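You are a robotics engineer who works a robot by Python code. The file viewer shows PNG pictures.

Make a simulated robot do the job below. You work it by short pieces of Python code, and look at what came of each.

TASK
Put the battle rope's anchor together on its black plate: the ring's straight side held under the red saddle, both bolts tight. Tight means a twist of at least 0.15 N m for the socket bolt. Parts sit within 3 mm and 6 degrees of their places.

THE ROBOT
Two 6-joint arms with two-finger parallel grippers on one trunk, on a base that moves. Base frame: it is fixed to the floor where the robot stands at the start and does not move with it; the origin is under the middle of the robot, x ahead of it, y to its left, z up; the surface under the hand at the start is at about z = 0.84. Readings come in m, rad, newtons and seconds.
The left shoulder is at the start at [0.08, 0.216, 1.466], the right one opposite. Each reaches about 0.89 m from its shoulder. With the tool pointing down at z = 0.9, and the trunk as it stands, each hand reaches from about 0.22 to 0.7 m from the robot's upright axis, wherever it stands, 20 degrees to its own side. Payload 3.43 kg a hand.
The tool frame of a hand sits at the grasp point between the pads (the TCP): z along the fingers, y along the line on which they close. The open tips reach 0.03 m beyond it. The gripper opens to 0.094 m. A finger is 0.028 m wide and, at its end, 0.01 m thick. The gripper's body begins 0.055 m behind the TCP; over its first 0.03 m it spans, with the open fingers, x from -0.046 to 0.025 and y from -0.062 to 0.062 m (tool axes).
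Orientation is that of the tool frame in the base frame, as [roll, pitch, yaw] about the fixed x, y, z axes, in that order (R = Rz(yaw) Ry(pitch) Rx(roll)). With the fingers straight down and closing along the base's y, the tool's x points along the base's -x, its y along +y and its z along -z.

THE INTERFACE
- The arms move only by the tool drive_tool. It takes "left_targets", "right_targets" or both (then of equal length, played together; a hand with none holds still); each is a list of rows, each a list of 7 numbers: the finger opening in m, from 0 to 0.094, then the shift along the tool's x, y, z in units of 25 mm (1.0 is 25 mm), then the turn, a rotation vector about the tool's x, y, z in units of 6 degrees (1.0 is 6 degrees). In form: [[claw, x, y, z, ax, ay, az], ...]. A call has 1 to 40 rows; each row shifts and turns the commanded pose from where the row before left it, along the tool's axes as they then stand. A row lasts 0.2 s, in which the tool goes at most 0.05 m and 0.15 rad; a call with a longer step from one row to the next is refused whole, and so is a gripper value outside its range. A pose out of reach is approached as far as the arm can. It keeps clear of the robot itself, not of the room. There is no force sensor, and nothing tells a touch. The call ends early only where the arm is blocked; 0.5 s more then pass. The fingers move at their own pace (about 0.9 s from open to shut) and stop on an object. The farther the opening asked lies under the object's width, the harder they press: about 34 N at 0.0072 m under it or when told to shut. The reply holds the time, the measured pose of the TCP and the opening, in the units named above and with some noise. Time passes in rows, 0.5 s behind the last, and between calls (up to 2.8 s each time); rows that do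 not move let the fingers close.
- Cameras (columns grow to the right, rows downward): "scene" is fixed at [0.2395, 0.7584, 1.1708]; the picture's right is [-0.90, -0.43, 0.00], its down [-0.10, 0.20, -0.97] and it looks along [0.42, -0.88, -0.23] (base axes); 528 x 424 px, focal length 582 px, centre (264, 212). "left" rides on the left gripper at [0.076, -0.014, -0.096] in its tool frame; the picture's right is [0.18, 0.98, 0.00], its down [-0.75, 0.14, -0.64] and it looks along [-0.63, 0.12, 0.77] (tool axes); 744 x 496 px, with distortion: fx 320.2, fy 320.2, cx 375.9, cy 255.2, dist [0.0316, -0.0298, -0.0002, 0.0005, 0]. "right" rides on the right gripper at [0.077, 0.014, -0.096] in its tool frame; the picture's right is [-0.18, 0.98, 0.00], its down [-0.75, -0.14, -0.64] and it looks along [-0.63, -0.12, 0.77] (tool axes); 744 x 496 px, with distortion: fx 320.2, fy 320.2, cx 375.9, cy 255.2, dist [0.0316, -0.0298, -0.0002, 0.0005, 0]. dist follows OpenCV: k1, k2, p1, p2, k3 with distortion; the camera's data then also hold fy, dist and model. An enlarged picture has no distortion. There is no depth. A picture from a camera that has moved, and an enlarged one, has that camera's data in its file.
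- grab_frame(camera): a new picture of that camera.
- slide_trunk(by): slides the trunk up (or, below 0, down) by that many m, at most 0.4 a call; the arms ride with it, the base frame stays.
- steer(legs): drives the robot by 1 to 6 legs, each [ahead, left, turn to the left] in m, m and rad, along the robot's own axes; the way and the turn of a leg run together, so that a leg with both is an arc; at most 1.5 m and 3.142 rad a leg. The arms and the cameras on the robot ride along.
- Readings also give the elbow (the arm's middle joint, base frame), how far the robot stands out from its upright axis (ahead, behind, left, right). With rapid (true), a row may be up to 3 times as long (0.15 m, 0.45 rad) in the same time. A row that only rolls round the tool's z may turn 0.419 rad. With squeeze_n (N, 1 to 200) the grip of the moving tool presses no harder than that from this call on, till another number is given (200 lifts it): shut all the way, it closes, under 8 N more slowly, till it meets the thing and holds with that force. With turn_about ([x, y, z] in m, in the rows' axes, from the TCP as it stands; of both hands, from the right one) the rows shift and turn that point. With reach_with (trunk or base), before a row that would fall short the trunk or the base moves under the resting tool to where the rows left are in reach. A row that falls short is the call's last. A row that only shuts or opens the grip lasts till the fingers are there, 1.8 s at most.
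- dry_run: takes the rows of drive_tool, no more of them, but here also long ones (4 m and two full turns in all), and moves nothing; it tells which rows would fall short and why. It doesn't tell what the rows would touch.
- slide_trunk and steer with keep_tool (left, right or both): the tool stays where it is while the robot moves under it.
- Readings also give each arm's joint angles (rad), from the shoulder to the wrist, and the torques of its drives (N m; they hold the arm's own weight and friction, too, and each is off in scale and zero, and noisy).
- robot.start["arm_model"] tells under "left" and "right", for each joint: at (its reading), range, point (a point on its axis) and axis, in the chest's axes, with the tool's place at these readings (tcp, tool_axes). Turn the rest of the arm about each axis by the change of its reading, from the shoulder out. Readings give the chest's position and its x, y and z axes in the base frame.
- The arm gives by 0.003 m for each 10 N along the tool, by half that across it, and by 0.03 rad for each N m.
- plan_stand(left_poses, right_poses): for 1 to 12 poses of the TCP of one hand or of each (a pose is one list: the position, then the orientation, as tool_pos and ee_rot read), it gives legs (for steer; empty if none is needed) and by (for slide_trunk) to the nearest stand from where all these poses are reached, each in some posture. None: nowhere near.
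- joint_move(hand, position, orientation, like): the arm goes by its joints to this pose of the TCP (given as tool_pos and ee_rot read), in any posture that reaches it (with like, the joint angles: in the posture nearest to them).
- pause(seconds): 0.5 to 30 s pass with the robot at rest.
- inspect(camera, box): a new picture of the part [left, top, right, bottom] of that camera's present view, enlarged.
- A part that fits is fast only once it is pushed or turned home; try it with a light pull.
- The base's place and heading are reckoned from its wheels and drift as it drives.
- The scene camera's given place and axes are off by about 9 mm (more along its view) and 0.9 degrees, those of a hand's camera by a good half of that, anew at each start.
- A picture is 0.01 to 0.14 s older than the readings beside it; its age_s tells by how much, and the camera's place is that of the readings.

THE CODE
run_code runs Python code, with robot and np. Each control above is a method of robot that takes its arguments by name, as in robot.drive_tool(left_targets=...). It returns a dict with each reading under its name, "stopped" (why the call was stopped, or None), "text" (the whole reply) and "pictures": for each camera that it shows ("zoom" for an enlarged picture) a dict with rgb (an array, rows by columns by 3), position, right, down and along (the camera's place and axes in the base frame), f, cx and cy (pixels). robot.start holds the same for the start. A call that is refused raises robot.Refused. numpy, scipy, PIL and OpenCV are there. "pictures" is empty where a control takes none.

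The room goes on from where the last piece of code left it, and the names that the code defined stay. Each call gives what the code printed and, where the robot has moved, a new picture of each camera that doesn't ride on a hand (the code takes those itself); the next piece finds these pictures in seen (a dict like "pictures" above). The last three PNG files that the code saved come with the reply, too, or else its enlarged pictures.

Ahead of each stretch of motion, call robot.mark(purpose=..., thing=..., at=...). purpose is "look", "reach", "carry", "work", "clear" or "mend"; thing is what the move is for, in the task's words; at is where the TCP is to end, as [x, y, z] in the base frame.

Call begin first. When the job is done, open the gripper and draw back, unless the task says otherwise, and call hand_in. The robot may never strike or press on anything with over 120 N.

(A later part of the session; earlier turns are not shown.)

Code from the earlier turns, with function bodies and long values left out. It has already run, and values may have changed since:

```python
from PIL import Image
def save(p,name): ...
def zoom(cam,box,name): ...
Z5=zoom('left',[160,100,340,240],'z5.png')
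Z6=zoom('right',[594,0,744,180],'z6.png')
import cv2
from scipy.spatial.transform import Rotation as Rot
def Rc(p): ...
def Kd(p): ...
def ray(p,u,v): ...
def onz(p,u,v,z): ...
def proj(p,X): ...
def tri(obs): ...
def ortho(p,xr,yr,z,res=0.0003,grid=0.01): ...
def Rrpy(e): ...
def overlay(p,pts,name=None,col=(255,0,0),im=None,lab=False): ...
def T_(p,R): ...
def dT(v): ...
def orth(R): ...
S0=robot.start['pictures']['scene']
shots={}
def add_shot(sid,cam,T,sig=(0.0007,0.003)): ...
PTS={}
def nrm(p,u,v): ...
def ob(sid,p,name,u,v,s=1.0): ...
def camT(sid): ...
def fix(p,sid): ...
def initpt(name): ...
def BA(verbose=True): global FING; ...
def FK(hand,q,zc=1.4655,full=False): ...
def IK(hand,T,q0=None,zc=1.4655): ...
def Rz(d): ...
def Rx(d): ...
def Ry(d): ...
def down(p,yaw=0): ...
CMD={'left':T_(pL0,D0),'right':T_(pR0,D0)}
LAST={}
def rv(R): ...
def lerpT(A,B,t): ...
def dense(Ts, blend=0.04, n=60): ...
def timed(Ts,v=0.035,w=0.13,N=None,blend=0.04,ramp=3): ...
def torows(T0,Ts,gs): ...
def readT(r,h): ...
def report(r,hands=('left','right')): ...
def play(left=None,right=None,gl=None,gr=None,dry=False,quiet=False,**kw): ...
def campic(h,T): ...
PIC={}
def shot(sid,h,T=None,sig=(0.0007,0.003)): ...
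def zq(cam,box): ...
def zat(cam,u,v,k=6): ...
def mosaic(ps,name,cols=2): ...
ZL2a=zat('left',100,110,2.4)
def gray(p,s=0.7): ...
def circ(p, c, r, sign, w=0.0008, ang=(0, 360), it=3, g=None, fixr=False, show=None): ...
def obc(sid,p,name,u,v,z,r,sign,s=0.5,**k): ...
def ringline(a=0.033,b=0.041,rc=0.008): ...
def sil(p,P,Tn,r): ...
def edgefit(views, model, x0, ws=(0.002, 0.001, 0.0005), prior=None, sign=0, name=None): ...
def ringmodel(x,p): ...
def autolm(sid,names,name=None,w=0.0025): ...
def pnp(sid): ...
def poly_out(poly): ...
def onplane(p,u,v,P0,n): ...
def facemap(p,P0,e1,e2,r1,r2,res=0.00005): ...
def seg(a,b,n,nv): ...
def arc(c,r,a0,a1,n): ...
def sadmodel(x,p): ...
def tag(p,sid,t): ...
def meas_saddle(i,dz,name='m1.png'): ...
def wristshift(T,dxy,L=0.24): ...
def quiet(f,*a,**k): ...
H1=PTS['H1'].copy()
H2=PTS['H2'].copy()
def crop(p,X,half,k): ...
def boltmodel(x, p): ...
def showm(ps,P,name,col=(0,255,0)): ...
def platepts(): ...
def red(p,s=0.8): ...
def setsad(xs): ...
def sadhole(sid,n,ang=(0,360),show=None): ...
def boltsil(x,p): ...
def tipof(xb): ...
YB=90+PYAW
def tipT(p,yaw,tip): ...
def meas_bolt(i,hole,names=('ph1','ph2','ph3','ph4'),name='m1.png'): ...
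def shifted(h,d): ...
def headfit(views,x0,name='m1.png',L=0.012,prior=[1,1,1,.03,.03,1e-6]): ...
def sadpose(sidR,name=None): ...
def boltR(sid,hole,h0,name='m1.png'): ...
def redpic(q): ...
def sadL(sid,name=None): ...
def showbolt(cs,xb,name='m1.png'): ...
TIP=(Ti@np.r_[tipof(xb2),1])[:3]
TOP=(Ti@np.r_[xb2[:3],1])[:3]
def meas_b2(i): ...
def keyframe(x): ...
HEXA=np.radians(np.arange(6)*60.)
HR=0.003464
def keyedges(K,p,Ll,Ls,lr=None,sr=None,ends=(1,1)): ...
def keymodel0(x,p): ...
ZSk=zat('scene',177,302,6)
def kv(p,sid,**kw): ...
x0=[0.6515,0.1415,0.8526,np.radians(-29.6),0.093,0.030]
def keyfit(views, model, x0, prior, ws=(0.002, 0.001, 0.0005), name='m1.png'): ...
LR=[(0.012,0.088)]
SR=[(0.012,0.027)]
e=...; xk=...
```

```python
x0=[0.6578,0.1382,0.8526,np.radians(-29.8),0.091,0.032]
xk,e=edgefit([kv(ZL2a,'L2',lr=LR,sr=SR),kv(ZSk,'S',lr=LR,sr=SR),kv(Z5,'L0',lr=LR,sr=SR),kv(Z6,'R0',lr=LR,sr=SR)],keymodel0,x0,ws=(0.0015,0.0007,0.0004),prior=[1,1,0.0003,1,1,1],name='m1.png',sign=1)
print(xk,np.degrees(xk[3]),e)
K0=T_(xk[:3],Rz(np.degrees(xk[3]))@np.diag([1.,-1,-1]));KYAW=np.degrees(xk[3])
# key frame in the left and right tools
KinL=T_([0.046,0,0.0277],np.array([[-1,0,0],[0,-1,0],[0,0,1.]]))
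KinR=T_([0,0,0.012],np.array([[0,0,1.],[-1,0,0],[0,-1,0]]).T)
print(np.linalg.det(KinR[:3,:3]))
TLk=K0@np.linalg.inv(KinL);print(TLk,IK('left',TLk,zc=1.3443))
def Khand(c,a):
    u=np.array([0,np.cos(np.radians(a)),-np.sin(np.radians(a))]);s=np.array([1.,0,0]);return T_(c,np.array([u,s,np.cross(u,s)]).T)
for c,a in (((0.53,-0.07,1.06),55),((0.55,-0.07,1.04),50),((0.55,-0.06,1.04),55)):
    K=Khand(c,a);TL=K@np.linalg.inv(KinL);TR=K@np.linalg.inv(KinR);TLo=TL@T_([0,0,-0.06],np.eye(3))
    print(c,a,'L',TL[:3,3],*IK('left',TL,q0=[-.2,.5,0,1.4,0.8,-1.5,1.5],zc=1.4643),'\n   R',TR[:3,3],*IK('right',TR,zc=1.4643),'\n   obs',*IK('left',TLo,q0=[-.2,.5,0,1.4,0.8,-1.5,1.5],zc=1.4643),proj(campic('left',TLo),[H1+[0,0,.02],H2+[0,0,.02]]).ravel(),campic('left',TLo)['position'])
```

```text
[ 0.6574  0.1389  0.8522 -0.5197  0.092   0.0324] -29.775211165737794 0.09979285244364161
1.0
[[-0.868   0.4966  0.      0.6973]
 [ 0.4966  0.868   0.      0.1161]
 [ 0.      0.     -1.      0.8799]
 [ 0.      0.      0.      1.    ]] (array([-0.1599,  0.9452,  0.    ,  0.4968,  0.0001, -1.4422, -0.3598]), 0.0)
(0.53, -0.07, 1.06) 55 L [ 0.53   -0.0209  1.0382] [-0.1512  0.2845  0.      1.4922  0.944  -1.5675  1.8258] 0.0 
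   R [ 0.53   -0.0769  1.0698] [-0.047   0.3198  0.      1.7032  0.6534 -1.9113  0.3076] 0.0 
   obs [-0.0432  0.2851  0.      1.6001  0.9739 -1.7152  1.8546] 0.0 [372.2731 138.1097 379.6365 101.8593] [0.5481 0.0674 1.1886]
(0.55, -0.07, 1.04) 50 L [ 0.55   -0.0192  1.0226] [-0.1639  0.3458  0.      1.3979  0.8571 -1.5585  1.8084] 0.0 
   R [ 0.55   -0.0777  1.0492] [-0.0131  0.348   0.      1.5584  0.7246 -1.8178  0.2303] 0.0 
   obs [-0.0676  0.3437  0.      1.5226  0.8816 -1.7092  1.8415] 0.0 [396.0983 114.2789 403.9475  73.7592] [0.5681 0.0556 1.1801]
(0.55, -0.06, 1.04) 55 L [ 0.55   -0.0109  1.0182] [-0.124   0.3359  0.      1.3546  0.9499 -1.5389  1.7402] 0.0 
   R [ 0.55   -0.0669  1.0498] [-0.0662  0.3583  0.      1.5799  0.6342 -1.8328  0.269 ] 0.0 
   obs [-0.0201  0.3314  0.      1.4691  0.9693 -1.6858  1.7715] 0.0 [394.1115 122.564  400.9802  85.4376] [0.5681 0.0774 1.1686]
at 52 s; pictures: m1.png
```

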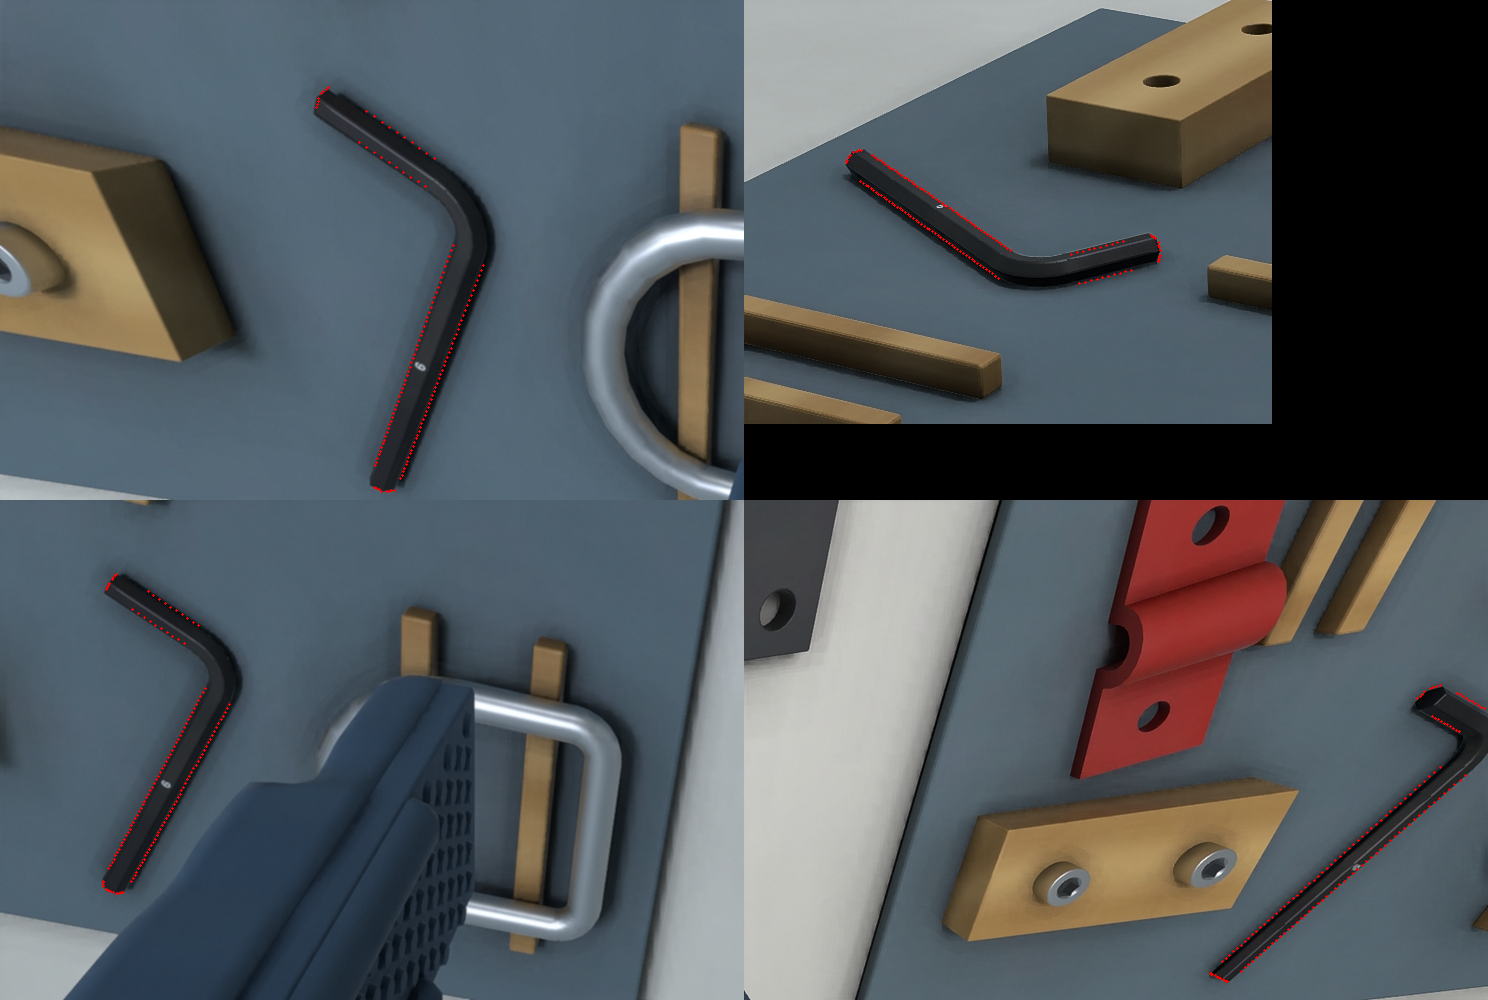

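```python
p=CMD['left'][:3,3].copy()
robot.mark(purpose='clear',thing='second bolt',at=list(map(float,p+[0,0,0.035])))
r=play(left=[CMD['left']],gl=0.025)
kg=TLk[:3,3].copy()
robot.mark(purpose='reach',thing='hex key',at=list(map(float,kg)))
pl=timed([CMD['left'],down(p+[0,0,0.042],YB),down([kg[0],kg[1],0.935],KYAW),down([kg[0]-0.0005,kg[1],0.896],KYAW)],v=0.03,w=0.145,blend=0.018,ramp=3)
play(left=pl,dry=True)
r=play(left=pl)
shot('L23','left');shot('R23','right');ZL23=zat('left',370,160,3);ZS23=zat('scene',172,295,6);ZR23=zat('right',622,118,6);ZS23b=zat('scene',345,250,6)
mosaic([ZL23,ZS23,ZR23,ZS23b],'m1.png')
```

```text
t 53.1 stopped None chest [0.0, -0.001, 1.3443]
  left pos [ 0.5277 -0.1578  0.8957] err mm [ 0.1 -1.3 -0.5] rot err deg [-0.05  0.09 -0.22] grip 0.0252 
     q [-0.695, 0.707, 0.0, 1.005, -0.002, -1.71, 2.203] tq [0.21, 20.84, 0.05, 7.21, -0.12, 0.06, 0.07]
19 rows: every row is in reach
t 57.2 stopped None chest [0.0002, -0.0008, 1.3443]
  left pos [0.6982 0.1159 0.8972] err mm [ 1.4 -0.2  1.2] rot err deg [0.06 0.03 0.18] grip 0.0252 
     q [-0.161, 0.916, 0.0, 0.613, 0.002, -1.527, -0.356] tq [-0.24, 22.99, 0.01, 7.44, -0.1, -0.03, 0.06]
at 57 s; pictures: scene, m1.png
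```

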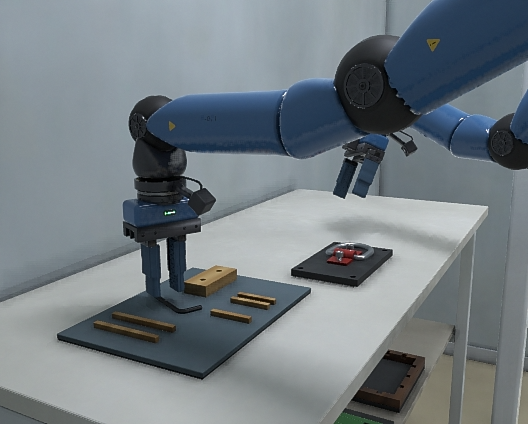

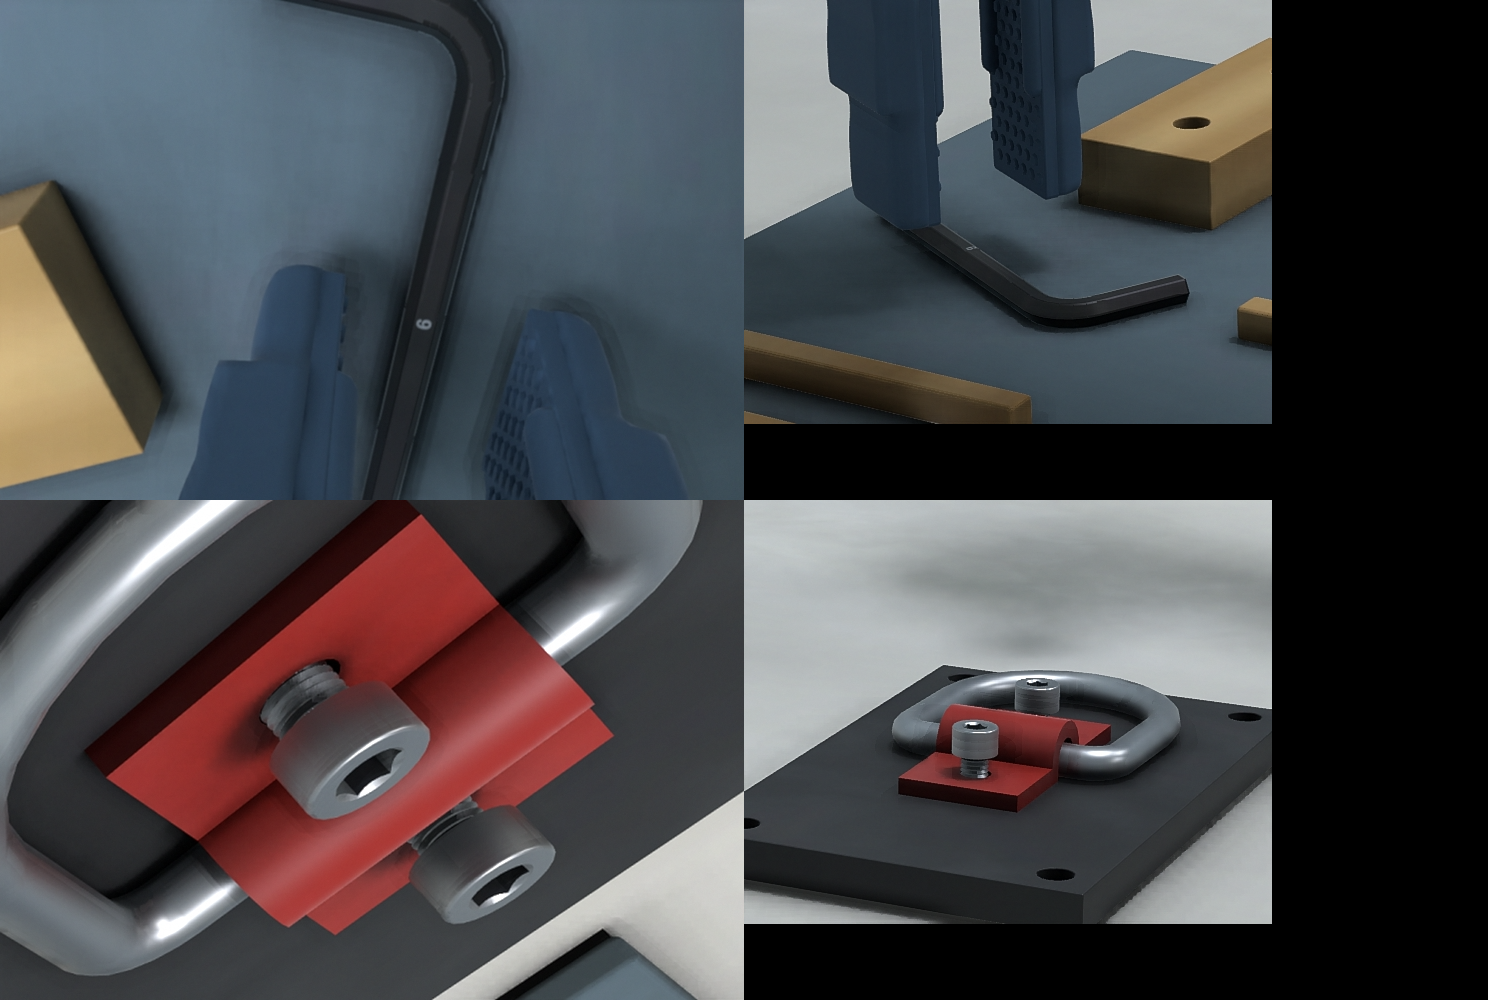

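```python
ob('L23',ZL23,'keydot',424,324,1);ob('L23',ZL23,'blk2',19,226,1.5);ob('L23',ZL23,'blk3',143,454,1.5);pnp('L23')
quiet(autolm,'R23',['ph1','ph2','ph4'],w=0.003);quiet(pnp,'R23');sadpose('R23');xb1=boltR('R23','1',0.0192,'m2.png')
tg=np.array([kg[0]-0.0006,kg[1]+0.0002,0.8803])
pl=timed([CMD['left'],down(tg,KYAW)],v=0.006,ramp=2);n=len(pl)
r=play(left=pl,gl=list(np.linspace(0.024,0.017,n)))
shot('L24','left');ZL24=zat('left',370,160,3);ZS24=zat('scene',172,295,6)
mosaic([ZL24,ZS24],'m1.png')
```

```text
L23 tool minus commanded, mm [ 0.82 -1.2   1.96] deg [-0.03 -0.02 -0.02] res [ 0.3  0.7 -0.8 -0.1  0.  -0.3]
saddle off mm [-0.37 -0.32  5.01] yaw -0.13780924769714442 holes [-0.28 -0.26  4.99] [-0.46 -0.39  5.02] 0.02023214685505789
top-H [ 0.03  0.16 19.12] tilt [-0.6319 -0.6802] 0.07684787414228265
t 59.1 stopped None chest [0.0001, -0.0007, 1.3443]
  left pos [0.6978 0.1149 0.8812] err mm [ 1.1 -1.4  0.9] rot err deg [-0.    0.07  0.18] grip 0.0216 
     q [-0.161, 0.941, 0.0, 0.508, 0.002, -1.45, -0.354] tq [-0.1, 23.41, 0.53, 6.56, -0.1, 0.09, 0.01]
at 59 s; pictures: scene, m2.png, m1.png
```

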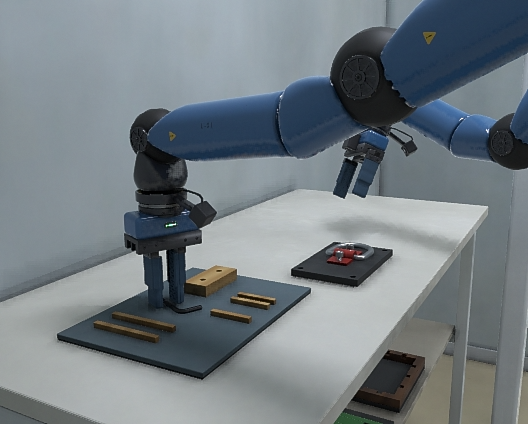

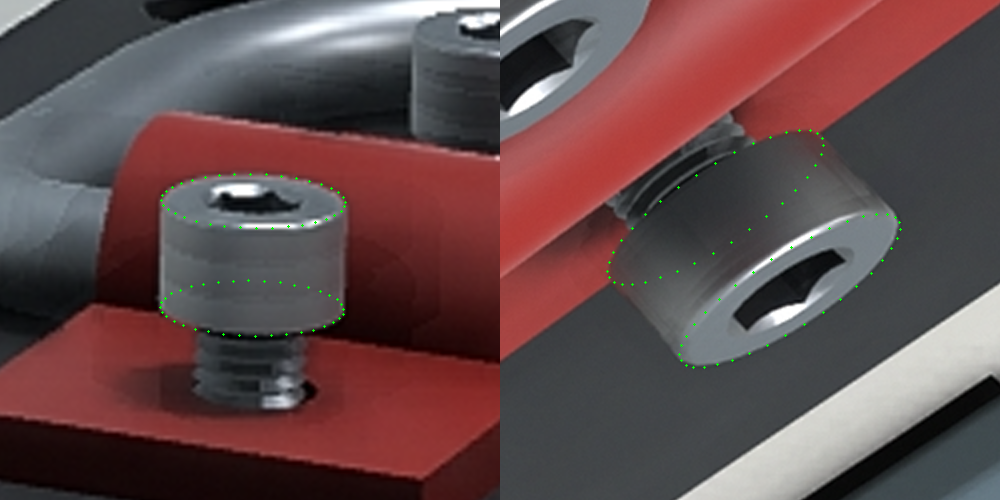

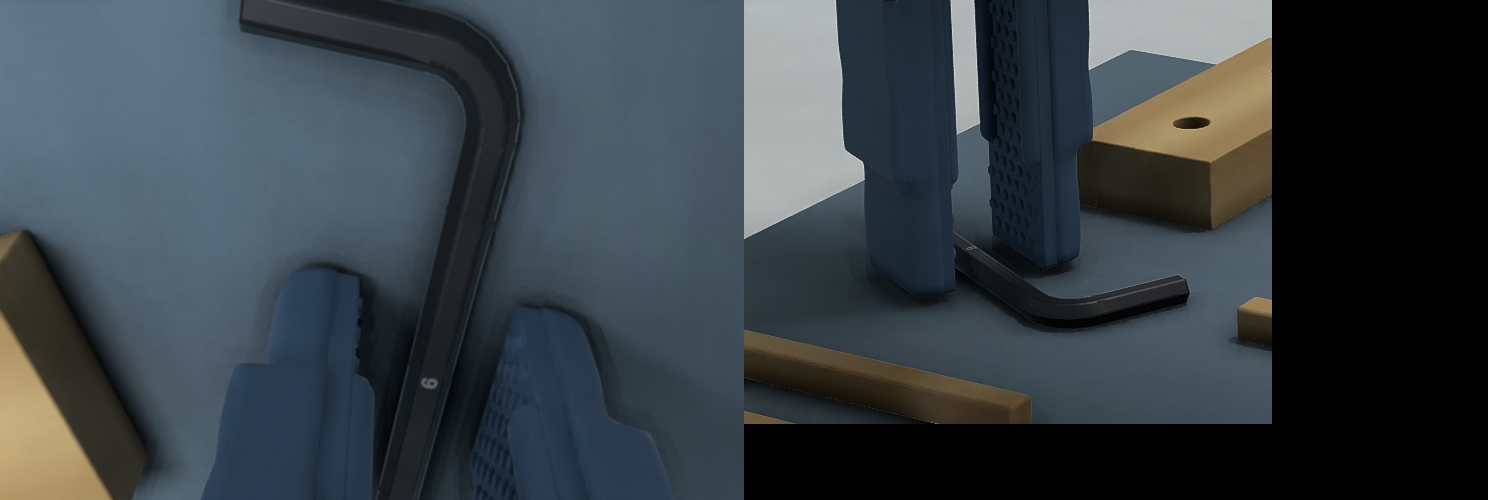

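```python
ob('L24',ZL24,'keydot',429,383,1);ob('L24',ZL24,'blk3',110,500,30)
T=shots['L24']['T'].copy()
def locate_key(sid,views_kw,K,Ll,Ls,z,name=None):
    S=shots[sid];T=S['T'].copy();q=fix(z,sid);P,N=keyedges(K,q,Ll,Ls,**views_kw)
    def model(x,p):
        G=T@np.linalg.inv(S['T0']@dT(x));return P@G[:3,:3].T+G[:3,3],N@G[:3,:3].T
    x,e=edgefit([(q,None)],model,np.zeros(6),ws=(0.0025,0.001,0.0005),prior=[.002,.002,.002,.002,.002,.004],name=name,sign=1)
    return S['T0']@dT(x),e
fp=np.array([[sx*0.0137,sy*(0.0216/2+0.0009),0.0299] for sy in(-1,1) for sx in(1,-1)])
cS=crop(fix(ZS24,'S'),kg-[0,0,0.027],80,4);ims=[]
for dz in(0,0.001,0.002):
    Tt=CMD['left'].copy();Tt[:3,3]+=[0.0008,-0.0012,dz];ims.append(overlay(cS,fp@Tt[:3,:3].T+Tt[:3,3]))
Image.fromarray(np.hstack(ims)).save('m1.png')
```

```text
at 59 s; pictures: m1.png
```

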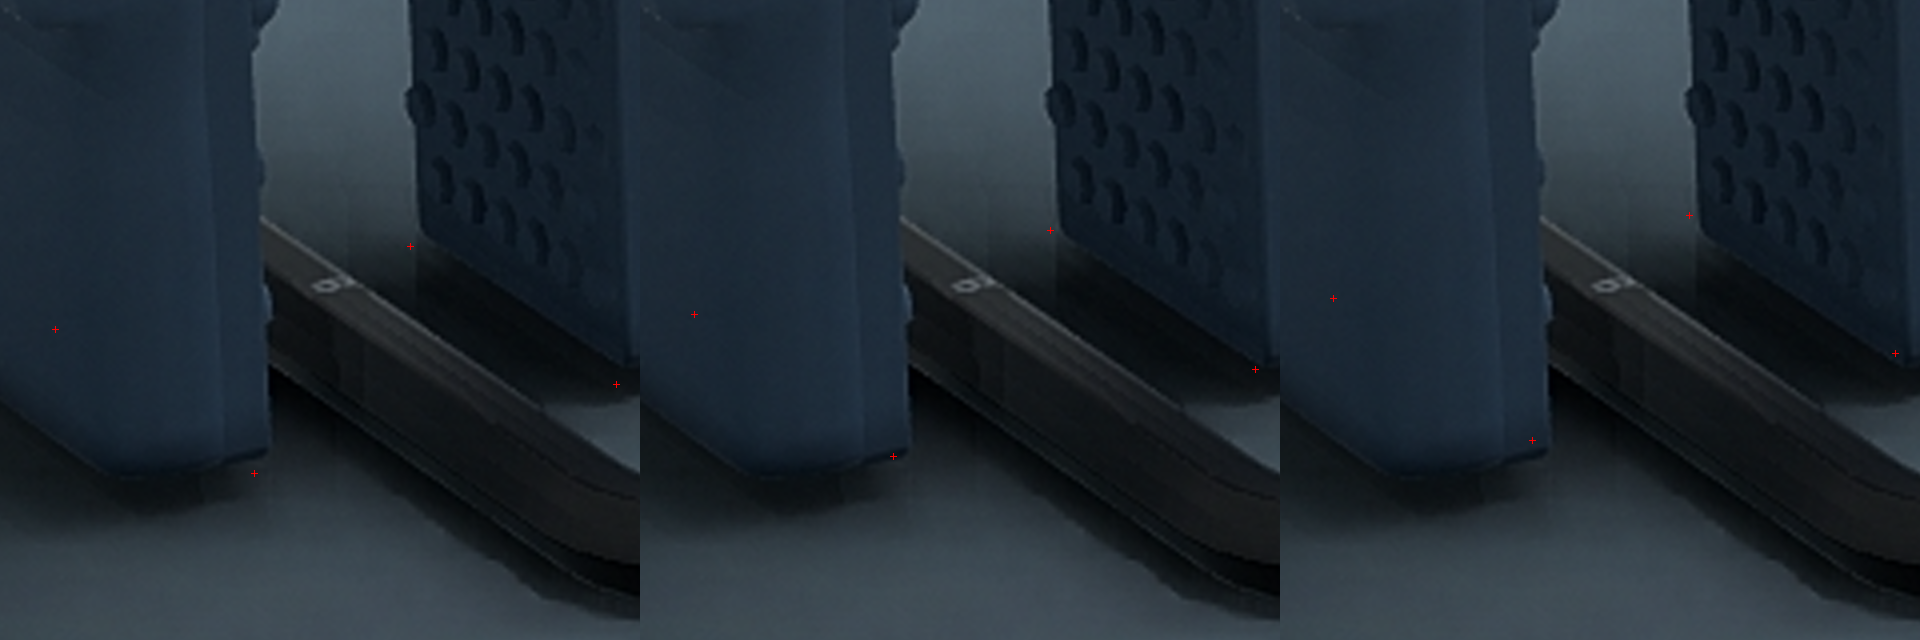

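```python
T1=shifted('left',[0.1,0.4,-1.3])
r=play(left=[lerpT(CMD['left'],T1,0.6),T1,T1],gl=[0.017,0.014,0.0])
shot('L25','left');ZL25=zat('left',370,150,3);ZS25=zat('scene',172,295,6)
mosaic([ZL25,ZS25],'m1.png')
```

```text
t 60.2 stopped None chest [0.0, -0.0008, 1.3443]
  left pos [0.6991 0.1167 0.8796] err mm [2.3 0.  0.6] rot err deg [-0.    0.07  0.18] grip 0.0058 
     q [-0.159, 0.955, 0.0, 0.476, 0.002, -1.433, -0.358] tq [-0.06, 23.01, -0.37, 6.93, -0.04, 0.07, -0.03]
at 60 s; pictures: scene, m1.png
```

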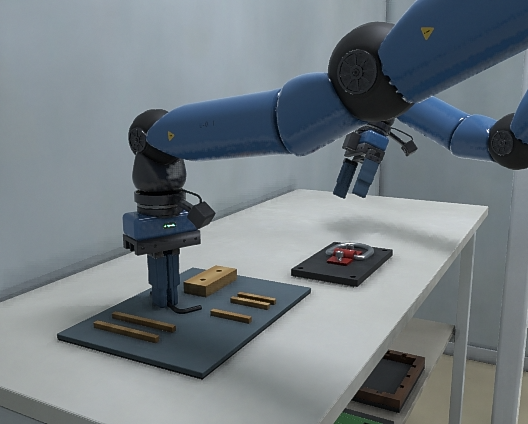

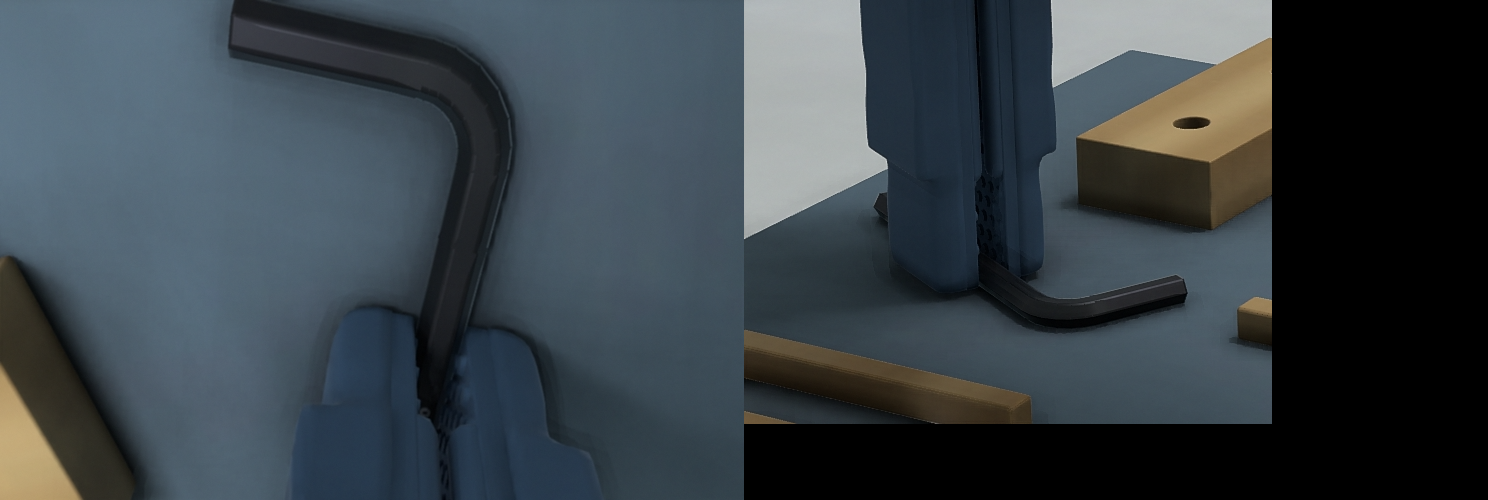

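```python
KH=Khand((0.55,-0.06,1.04),55);TLh=KH@np.linalg.inv(KinL);TRh=KH@np.linalg.inv(KinR)
TLpick=CMD['left'].copy()
robot.mark(purpose='carry',thing='hex key',at=list(map(float,TLh[:3,3])))
z0=LAST['chest position'][2]
r=robot.slide_trunk(by=0.12)
for h in CMD: CMD[h][2,3]+=0.12
report(r)
shot('L26','left');ZL26=zat('left',370,150,3);ZS26=zat('scene',170,215,4)
mosaic([ZL26,ZS26],'m1.png')
TRpre=TRh@T_([0,0,-0.045],np.eye(3))
pl=timed([CMD['left'],TLh],v=0.03,w=0.14,ramp=3)
TRmid=lerpT(CMD['right'],TRpre,0.7)
pr=timed([CMD['right'],TRh@T_([0,0,-0.085],np.eye(3)),TRpre],N=len(pl),v=0.03,w=0.14,ramp=3,blend=0.03)
play(left=pl,right=pr,gr=0.03,dry=True)
print(min(np.linalg.norm(a[:3,3]-b[:3,3]) for a,b in zip(pl,pr)))
```

```text
t 62.3 stopped None chest [0.0008, -0.0008, 1.4646]
  left pos [0.6979 0.1168 0.9978] err mm [ 1.1  0.1 -1.2] rot err deg [-0.    0.07  0.18] grip 0.0058 
     q [-0.159, 0.948, 0.0, 0.49, 0.002, -1.44, -0.358] tq [-0.61, 24.34, -0.13, 6.83, -0.06, -0.08, -0.01]
  right pos [ 0.5799 -0.4003  1.0691] err mm [-0.1 -0.3 -0.9] rot err deg [0.   0.08 0.03] grip 0.094 
     q [0.531, 0.55, 0.0, 1.377, 0.513, -1.918, -1.005] tq [-0.02, 20.53, 0.18, 6.64, 0.51, -0.13, 0.0]
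19 rows: right hand would fall short: row 7, 8, 10, 12, 14 (row 7: joint 5 at its end (1 is at the shoulder); short by 0.01 m and 0.035 rad; another posture of the arm reaches the last pose; with reach_with the robot looks for a place from which the rows are in reach)
0.1066596924803367
at 62 s; pictures: scene, m1.png
```

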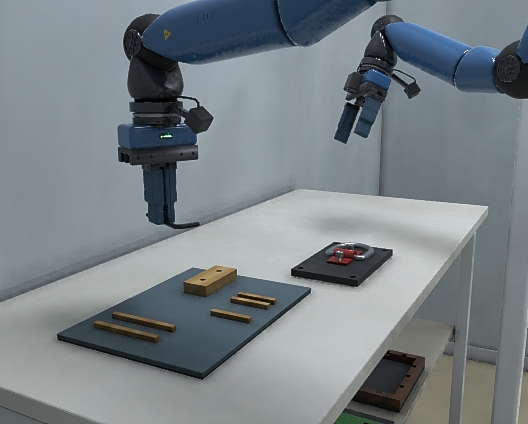

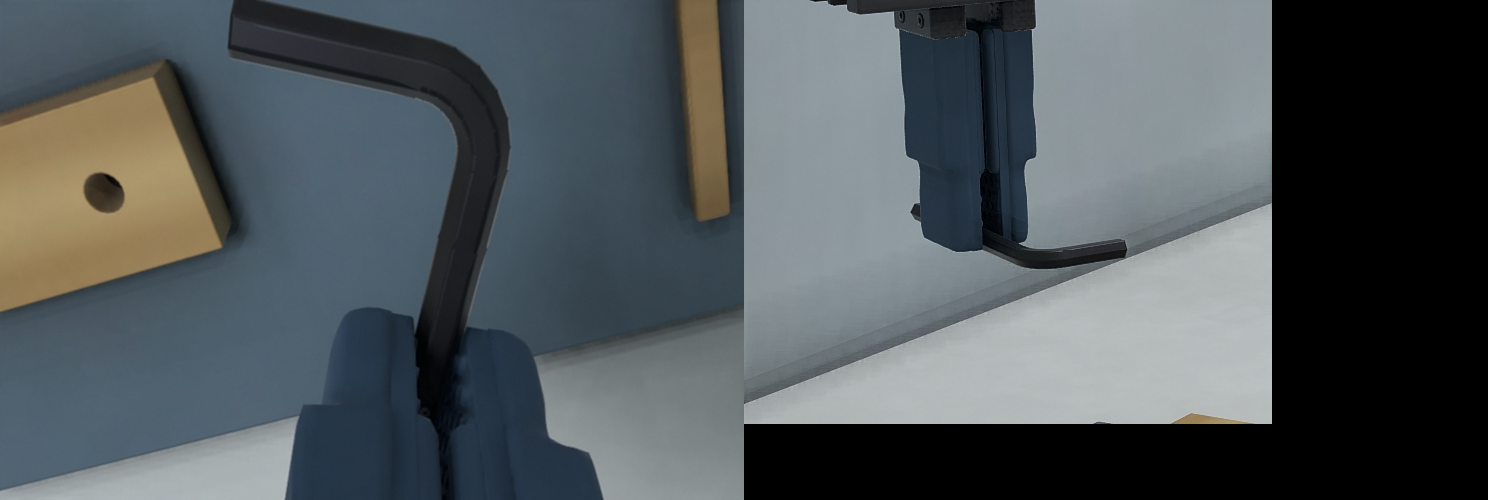

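```python
KH=Khand((0.565,-0.06,1.015),55);TLh=KH@np.linalg.inv(KinL);TRh=KH@np.linalg.inv(KinR)
TRpre=TRh@T_([0,0,-0.04],np.eye(3))
pl=timed([CMD['left'],TLh],v=0.03,w=0.14,ramp=3)
pr=timed([CMD['right'],TRh@T_([0,0,-0.065],np.eye(3)),TRpre],N=len(pl),v=0.03,w=0.14,ramp=3,blend=0.02)
play(left=pl,right=pr,gr=0.03,dry=True)
q=LAST['right_joint angles']
for T in pr[::2]:
    q,e=IK('right',T,q0=q,zc=1.4646);print(T[:3,3],q,e)
for a,b in list(zip(pl,pr))[-8:]:
    K=np.linalg.inv(b)@a@KinL;print(K[:3,3],(K@[0,.032,0,1])[:3])
```

```text
19 rows: left hand would fall short: row 4 (row 4: the arm is stretched; short by 0.005 m and 0.07 rad; another posture of the arm reaches the last pose; with reach_with the robot looks for a place from which the rows are in reach)
[ 0.5798 -0.3954  1.0701] [ 0.5239  0.544   0.      1.3889  0.5134 -1.9213 -0.9828] 0.0
[ 0.5783 -0.3666  1.0709] [ 0.4763  0.5172  0.      1.4368  0.5182 -1.9446 -0.8598] 0.0
[ 0.5763 -0.3273  1.072 ] [ 0.4096  0.4867  0.      1.4896  0.5293 -1.9687 -0.6916] 0.0
[ 0.5743 -0.288   1.0731] [ 0.3412  0.4624  0.      1.5297  0.5453 -1.9836 -0.523 ] 0.0
[ 0.5723 -0.2487  1.0741] [ 0.2716  0.4437  0.      1.5582  0.5655 -1.989  -0.3546] 0.0
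[ 0.5703 -0.2094  1.0752] [ 0.2013  0.4302  0.      1.5763  0.5888 -1.9844 -0.1874] 0.0
[ 0.5683 -0.1701  1.0763] [ 0.1306  0.4217  0.      1.5846  0.6141 -1.9697 -0.0227] 0.0
[ 0.5663 -0.1308  1.0773] [ 0.0601  0.4178  0.      1.5837  0.64   -1.945   0.1383] 0.0
[ 0.565  -0.0974  1.0683] [-0.0015  0.4097  0.      1.5592  0.6495 -1.8933  0.2379] 0.0
[ 0.565  -0.0898  1.0576] [-0.017   0.4019  0.      1.5366  0.6415 -1.8604  0.2309] 0.0
[-0.0216  0.1151  0.158 ] [-0.0432  0.0976  0.1421]
[-0.0127  0.0891  0.1409] [-0.0377  0.0746  0.1271]
[-0.0064  0.0634  0.1237] [-0.0343  0.0525  0.1125]
[-0.0027  0.0385  0.1066] [-0.0327  0.0312  0.0981]
[-0.0012  0.0153  0.0884] [-0.0325  0.0116  0.083 ]
[-0.0007  0.0035  0.0688] [-0.0326  0.0021  0.0663]
[-0.0002  0.0008  0.0562] [-0.0322  0.0005  0.0555]
[-0.     0.     0.052] [-0.032  0.     0.052]
at 62 s; pictures: scene
```

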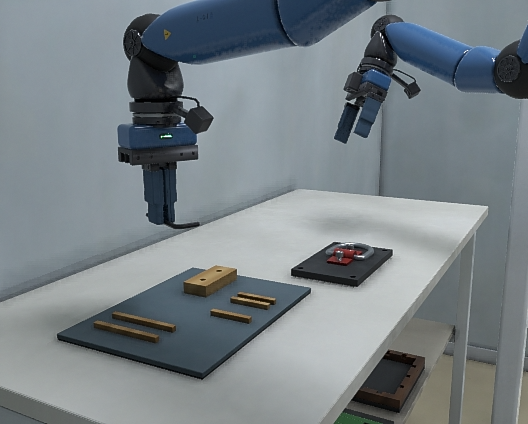

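```python
Tm=lerpT(CMD['left'],TLh,0.35);Tm[:3,3]+=[-0.05,0.01,0.015]
pl=timed([CMD['left'],Tm,TLh],v=0.03,w=0.14,ramp=3,blend=0.06)
pr=timed([CMD['right'],TRh@T_([0,0,-0.065],np.eye(3)),TRpre],N=len(pl)+1,v=0.03,w=0.14,ramp=3,blend=0.02)
a=robot.dry_run(left_targets=torows(CMD['left'],pl+[pl[-1]],[0]*(len(pl)+1)),right_targets=torows(CMD['right'],pr,[0.03]*len(pr)))['text'];print(a)
if a=='every row is in reach':
    robot.mark(purpose='carry',thing='hex key',at=list(map(float,TLh[:3,3])))
    r=play(left=pl,right=pr,gr=0.028)
    shot('L27','left');shot('R27','right');ZL27=zat('left',370,150,2.5);ZR27=zat('right',370,170,3)
    ZS27=zat('scene',*proj(fix(S0,'S'),KH[:3,3]+[0,0.03,-0.02])[0],4)
    mosaic([ZL27,ZR27,ZS27,PIC['L27']],'m1.png')
```

```text
every row is in reach
t 66.6 stopped None chest [0.0006, -0.0006, 1.4647]
  left pos [ 0.5661 -0.0119  0.9941] err mm [ 1.1 -1.   0.9] rot err deg [ 0.28 -0.22  0.01] grip 0.0058 
     q [-0.122, 0.389, 0.0, 1.199, 0.951, -1.48, 1.653] tq [-0.04, 16.29, -0.25, 7.37, 0.96, 0.1, -0.1]
  right pos [ 0.5656 -0.0896  1.0589] err mm [0.6 0.2 1.3] rot err deg [ 0.16 -0.17 -0.21] grip 0.0277 
     q [-0.017, 0.4, 0.0, 1.545, 0.644, -1.862, 0.236] tq [-0.17, 17.18, 0.23, 6.79, 0.47, 0.14, -0.08]
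at 67 s; pictures: scene, m1.png
```

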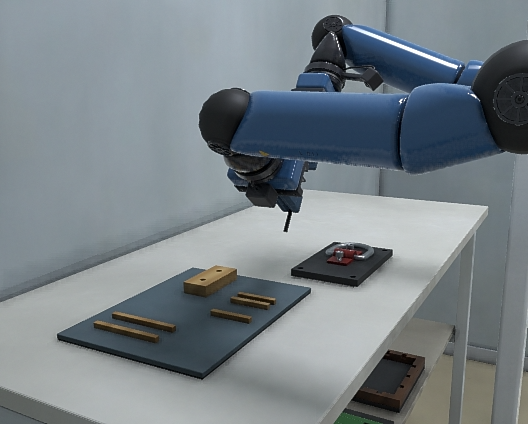

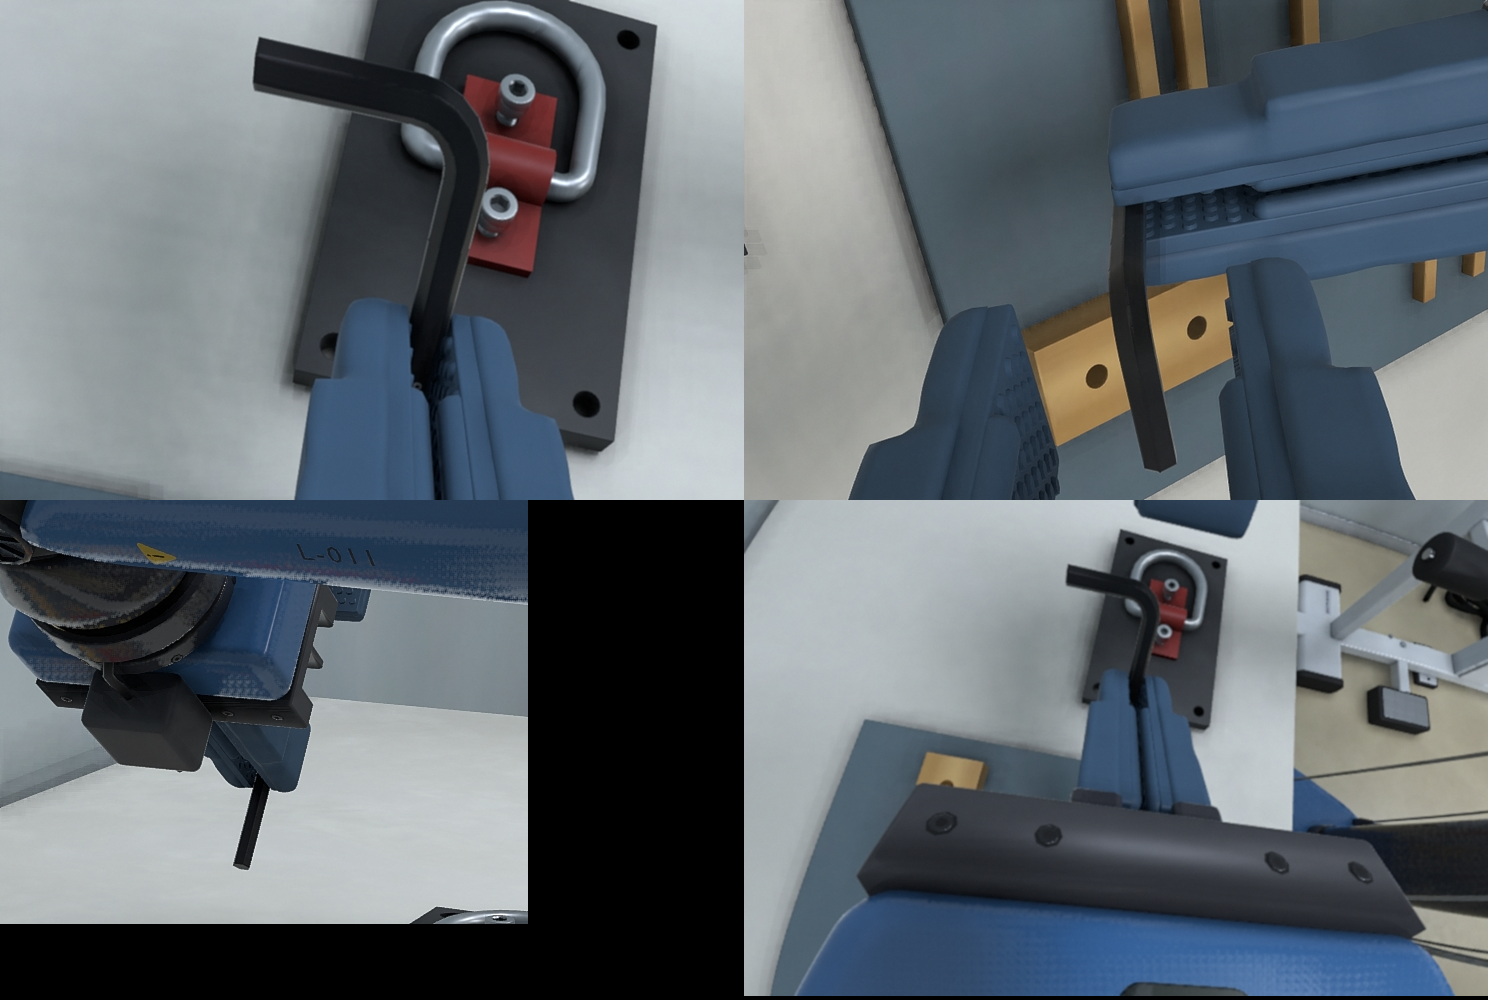

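```python
LLK,LSK=0.092,0.0324
def keyfit6(views,K,prior=(.002,.002,.002,.03,.03,.03),ws=(0.002,0.001,0.0005),name='m1.png',sign=1):
    fixed=[]
    for p,_ in views:
        P,N=keyedges(K,p,LLK,LSK,**p['kw']);Ki=np.linalg.inv(K);p['PN']=(P@Ki[:3,:3].T+Ki[:3,3],N@K[:3,:3])
    def model(x,p):
        G=K@dT(x);P,N=p['PN'];return P@G[:3,:3].T+G[:3,3],N@G[:3,:3].T
    x,e=edgefit(views,model,np.zeros(6),ws=ws,prior=list(prior),name=name,sign=sign)
    return K@dT(x),e
def showK(K,T,ref,label):
    G=np.linalg.inv(T)@K;print(label,'corner',np.round(G[:3,3]*1e3,2),'tip',np.round((G@[LLK,0,0,1])[:3]*1e3,2),'rot vs ref (tool axes, deg)',np.round(np.degrees(rv(G[:3,:3]@ref[:3,:3].T)),2));return G
quiet(autolm,'L27',['ph2','ph3','ph4'],w=0.004);pnp('L27')
Kc=shots['L27']['T']@KinL@T_([-0.0015,0,0],np.eye(3))
vL=kv(ZL27,'L27',lr=[(0.012,0.03)],sr=[(0.012,0.031)],ends=(0,1));vS=kv(ZS27,'S',lr=[(0.066,0.09)],sr=[],ends=(1,0));vR=kv(ZR27,'R27',lr=[(0.013,0.02)],sr=[(0.012,0.031)],ends=(0,1))
K1,e=keyfit6([vL,vS],Kc,name='m2.png');G=showK(K1,shots['L27']['T'],KinL,'in left');showK(K1,shots['R27']['T'],KinR,'in right');print(e)
K2,e=keyfit6([vL,vS,vR],K1);showK(K2,shots['L27']['T'],KinL,'in left');showK(K2,shots['R27']['T'],KinR,'in right');print(e)
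```

```text
L27 tool minus commanded, mm [ 0.39 -0.89 -0.2 ] deg [ 0.1  -0.15  0.1 ] res [-0.4 -0.3  0.2  1.   0.1 -0.7]
in left corner [45.8  -0.06 28.72] tip [-45.98   1.25  22.43] rot vs ref (tool axes, deg) [-4.5  -3.89 -0.97]
in right corner [-0.49 -1.94 51.91] tip [  0.74   4.51 143.67] rot vs ref (tool axes, deg) [-3.99  0.92  4.32]
0.05110750083828572
in left corner [45.95  0.11 29.17] tip [-45.84   0.9   23.03] rot vs ref (tool axes, deg) [ 0.89 -3.83 -0.46]
in right corner [-0.32 -2.39 51.75] tip [  0.38   3.91 143.53] rot vs ref (tool axes, deg) [-3.93  0.4  -1.06]
0.08145004879558825
at 67 s; pictures: m2.png, m1.png
```

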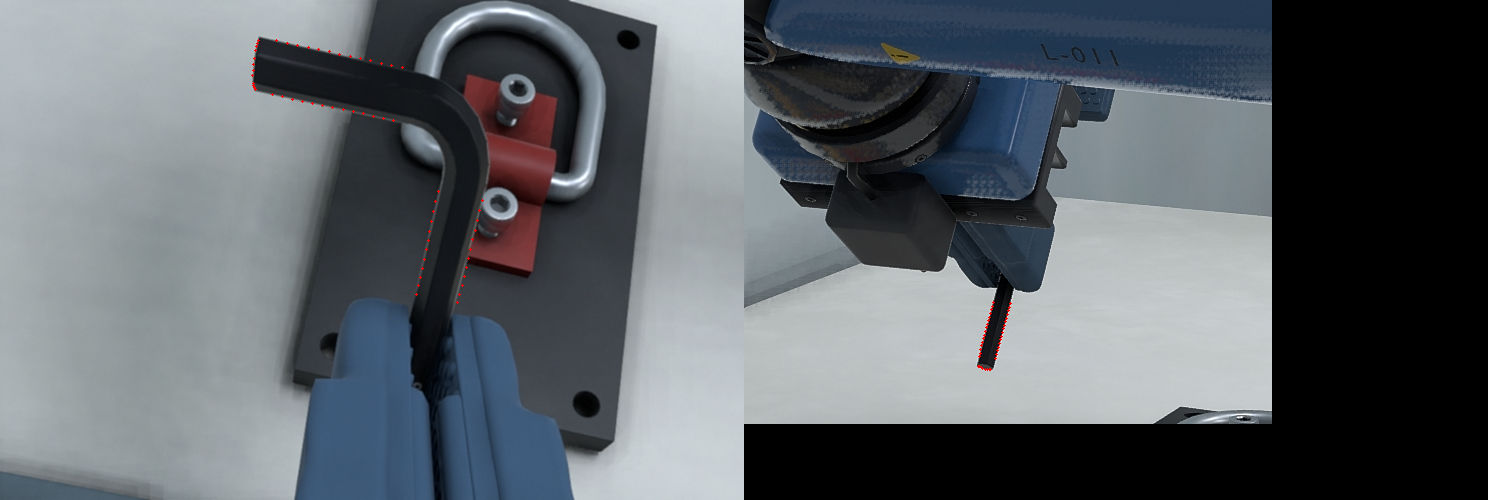

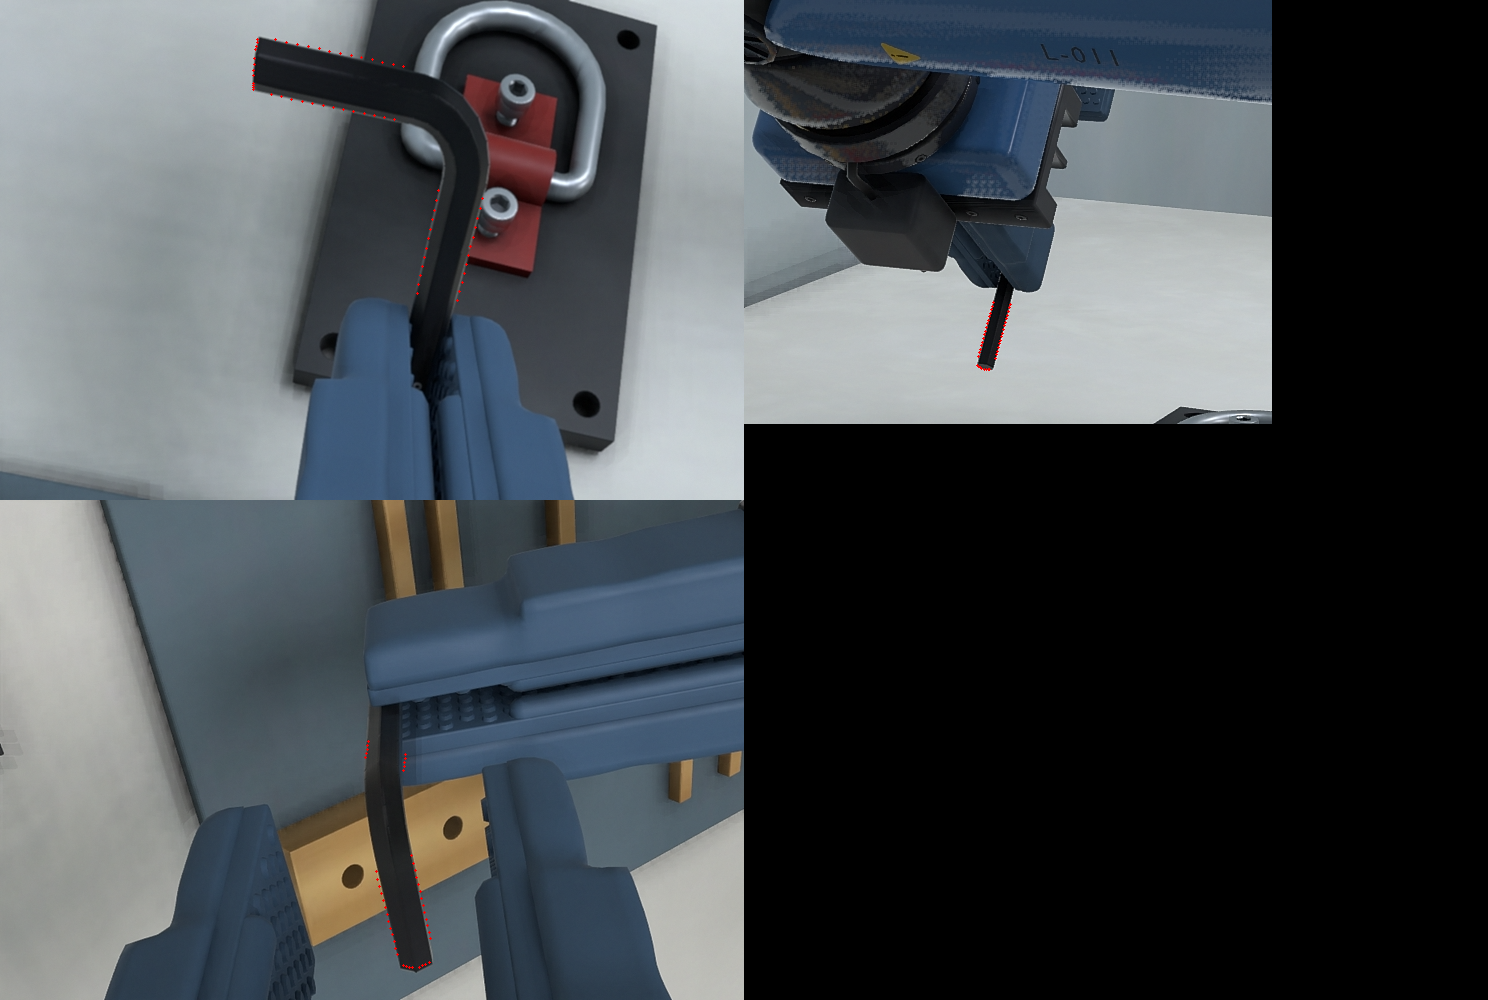

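```python
HR=0.0033
Kc=shots['L27']['T']@T_([0.0465,0,0.0272],KinL[:3,:3])
K1,e=keyfit6([vL],Kc,prior=(.002,.002,.0001,.0005,.0005,.02),name='m2.png');G=showK(K1,shots['L27']['T'],KinL,'in left');showK(K1,shots['R27']['T'],KinR,'in right');print(e)
ims=[]
for v in (vL,vS,vR):
    p=v[0];P,N=keyedges(K1,p,LLK,LSK,**p['kw']);im=p['rgb'].copy()
    for u,w in proj(p,P): cv2.circle(im,(int(round(u)),int(round(w))),1,(255,0,0),-1)
    ims.append(im)
ZR27b=zat('right',470,60,3);q=fix(ZR27b,'R27');ims.append(overlay(q,np.array([PTS[n] for n in('blk1','blk2','blk3','blk4','tr1')])))
ims[2]=overlay(vR[0],np.array([PTS[n] for n in('blk1','blk2','blk3','blk4')]),im=ims[2],col=(0,255,0))
mosaic(ims,'m1.png')
```

```text
in left corner [45.82  0.31 27.23] tip [-46.18  -0.47  27.23] rot vs ref (tool axes, deg) [0.   0.   0.49]
in right corner [-0.11 -0.45 51.89] tip [ -1.    -0.29 143.88] rot vs ref (tool axes, deg) [-0.1  -0.56 -0.17]
0.053892312924792775
at 67 s; pictures: m2.png, m1.png
```

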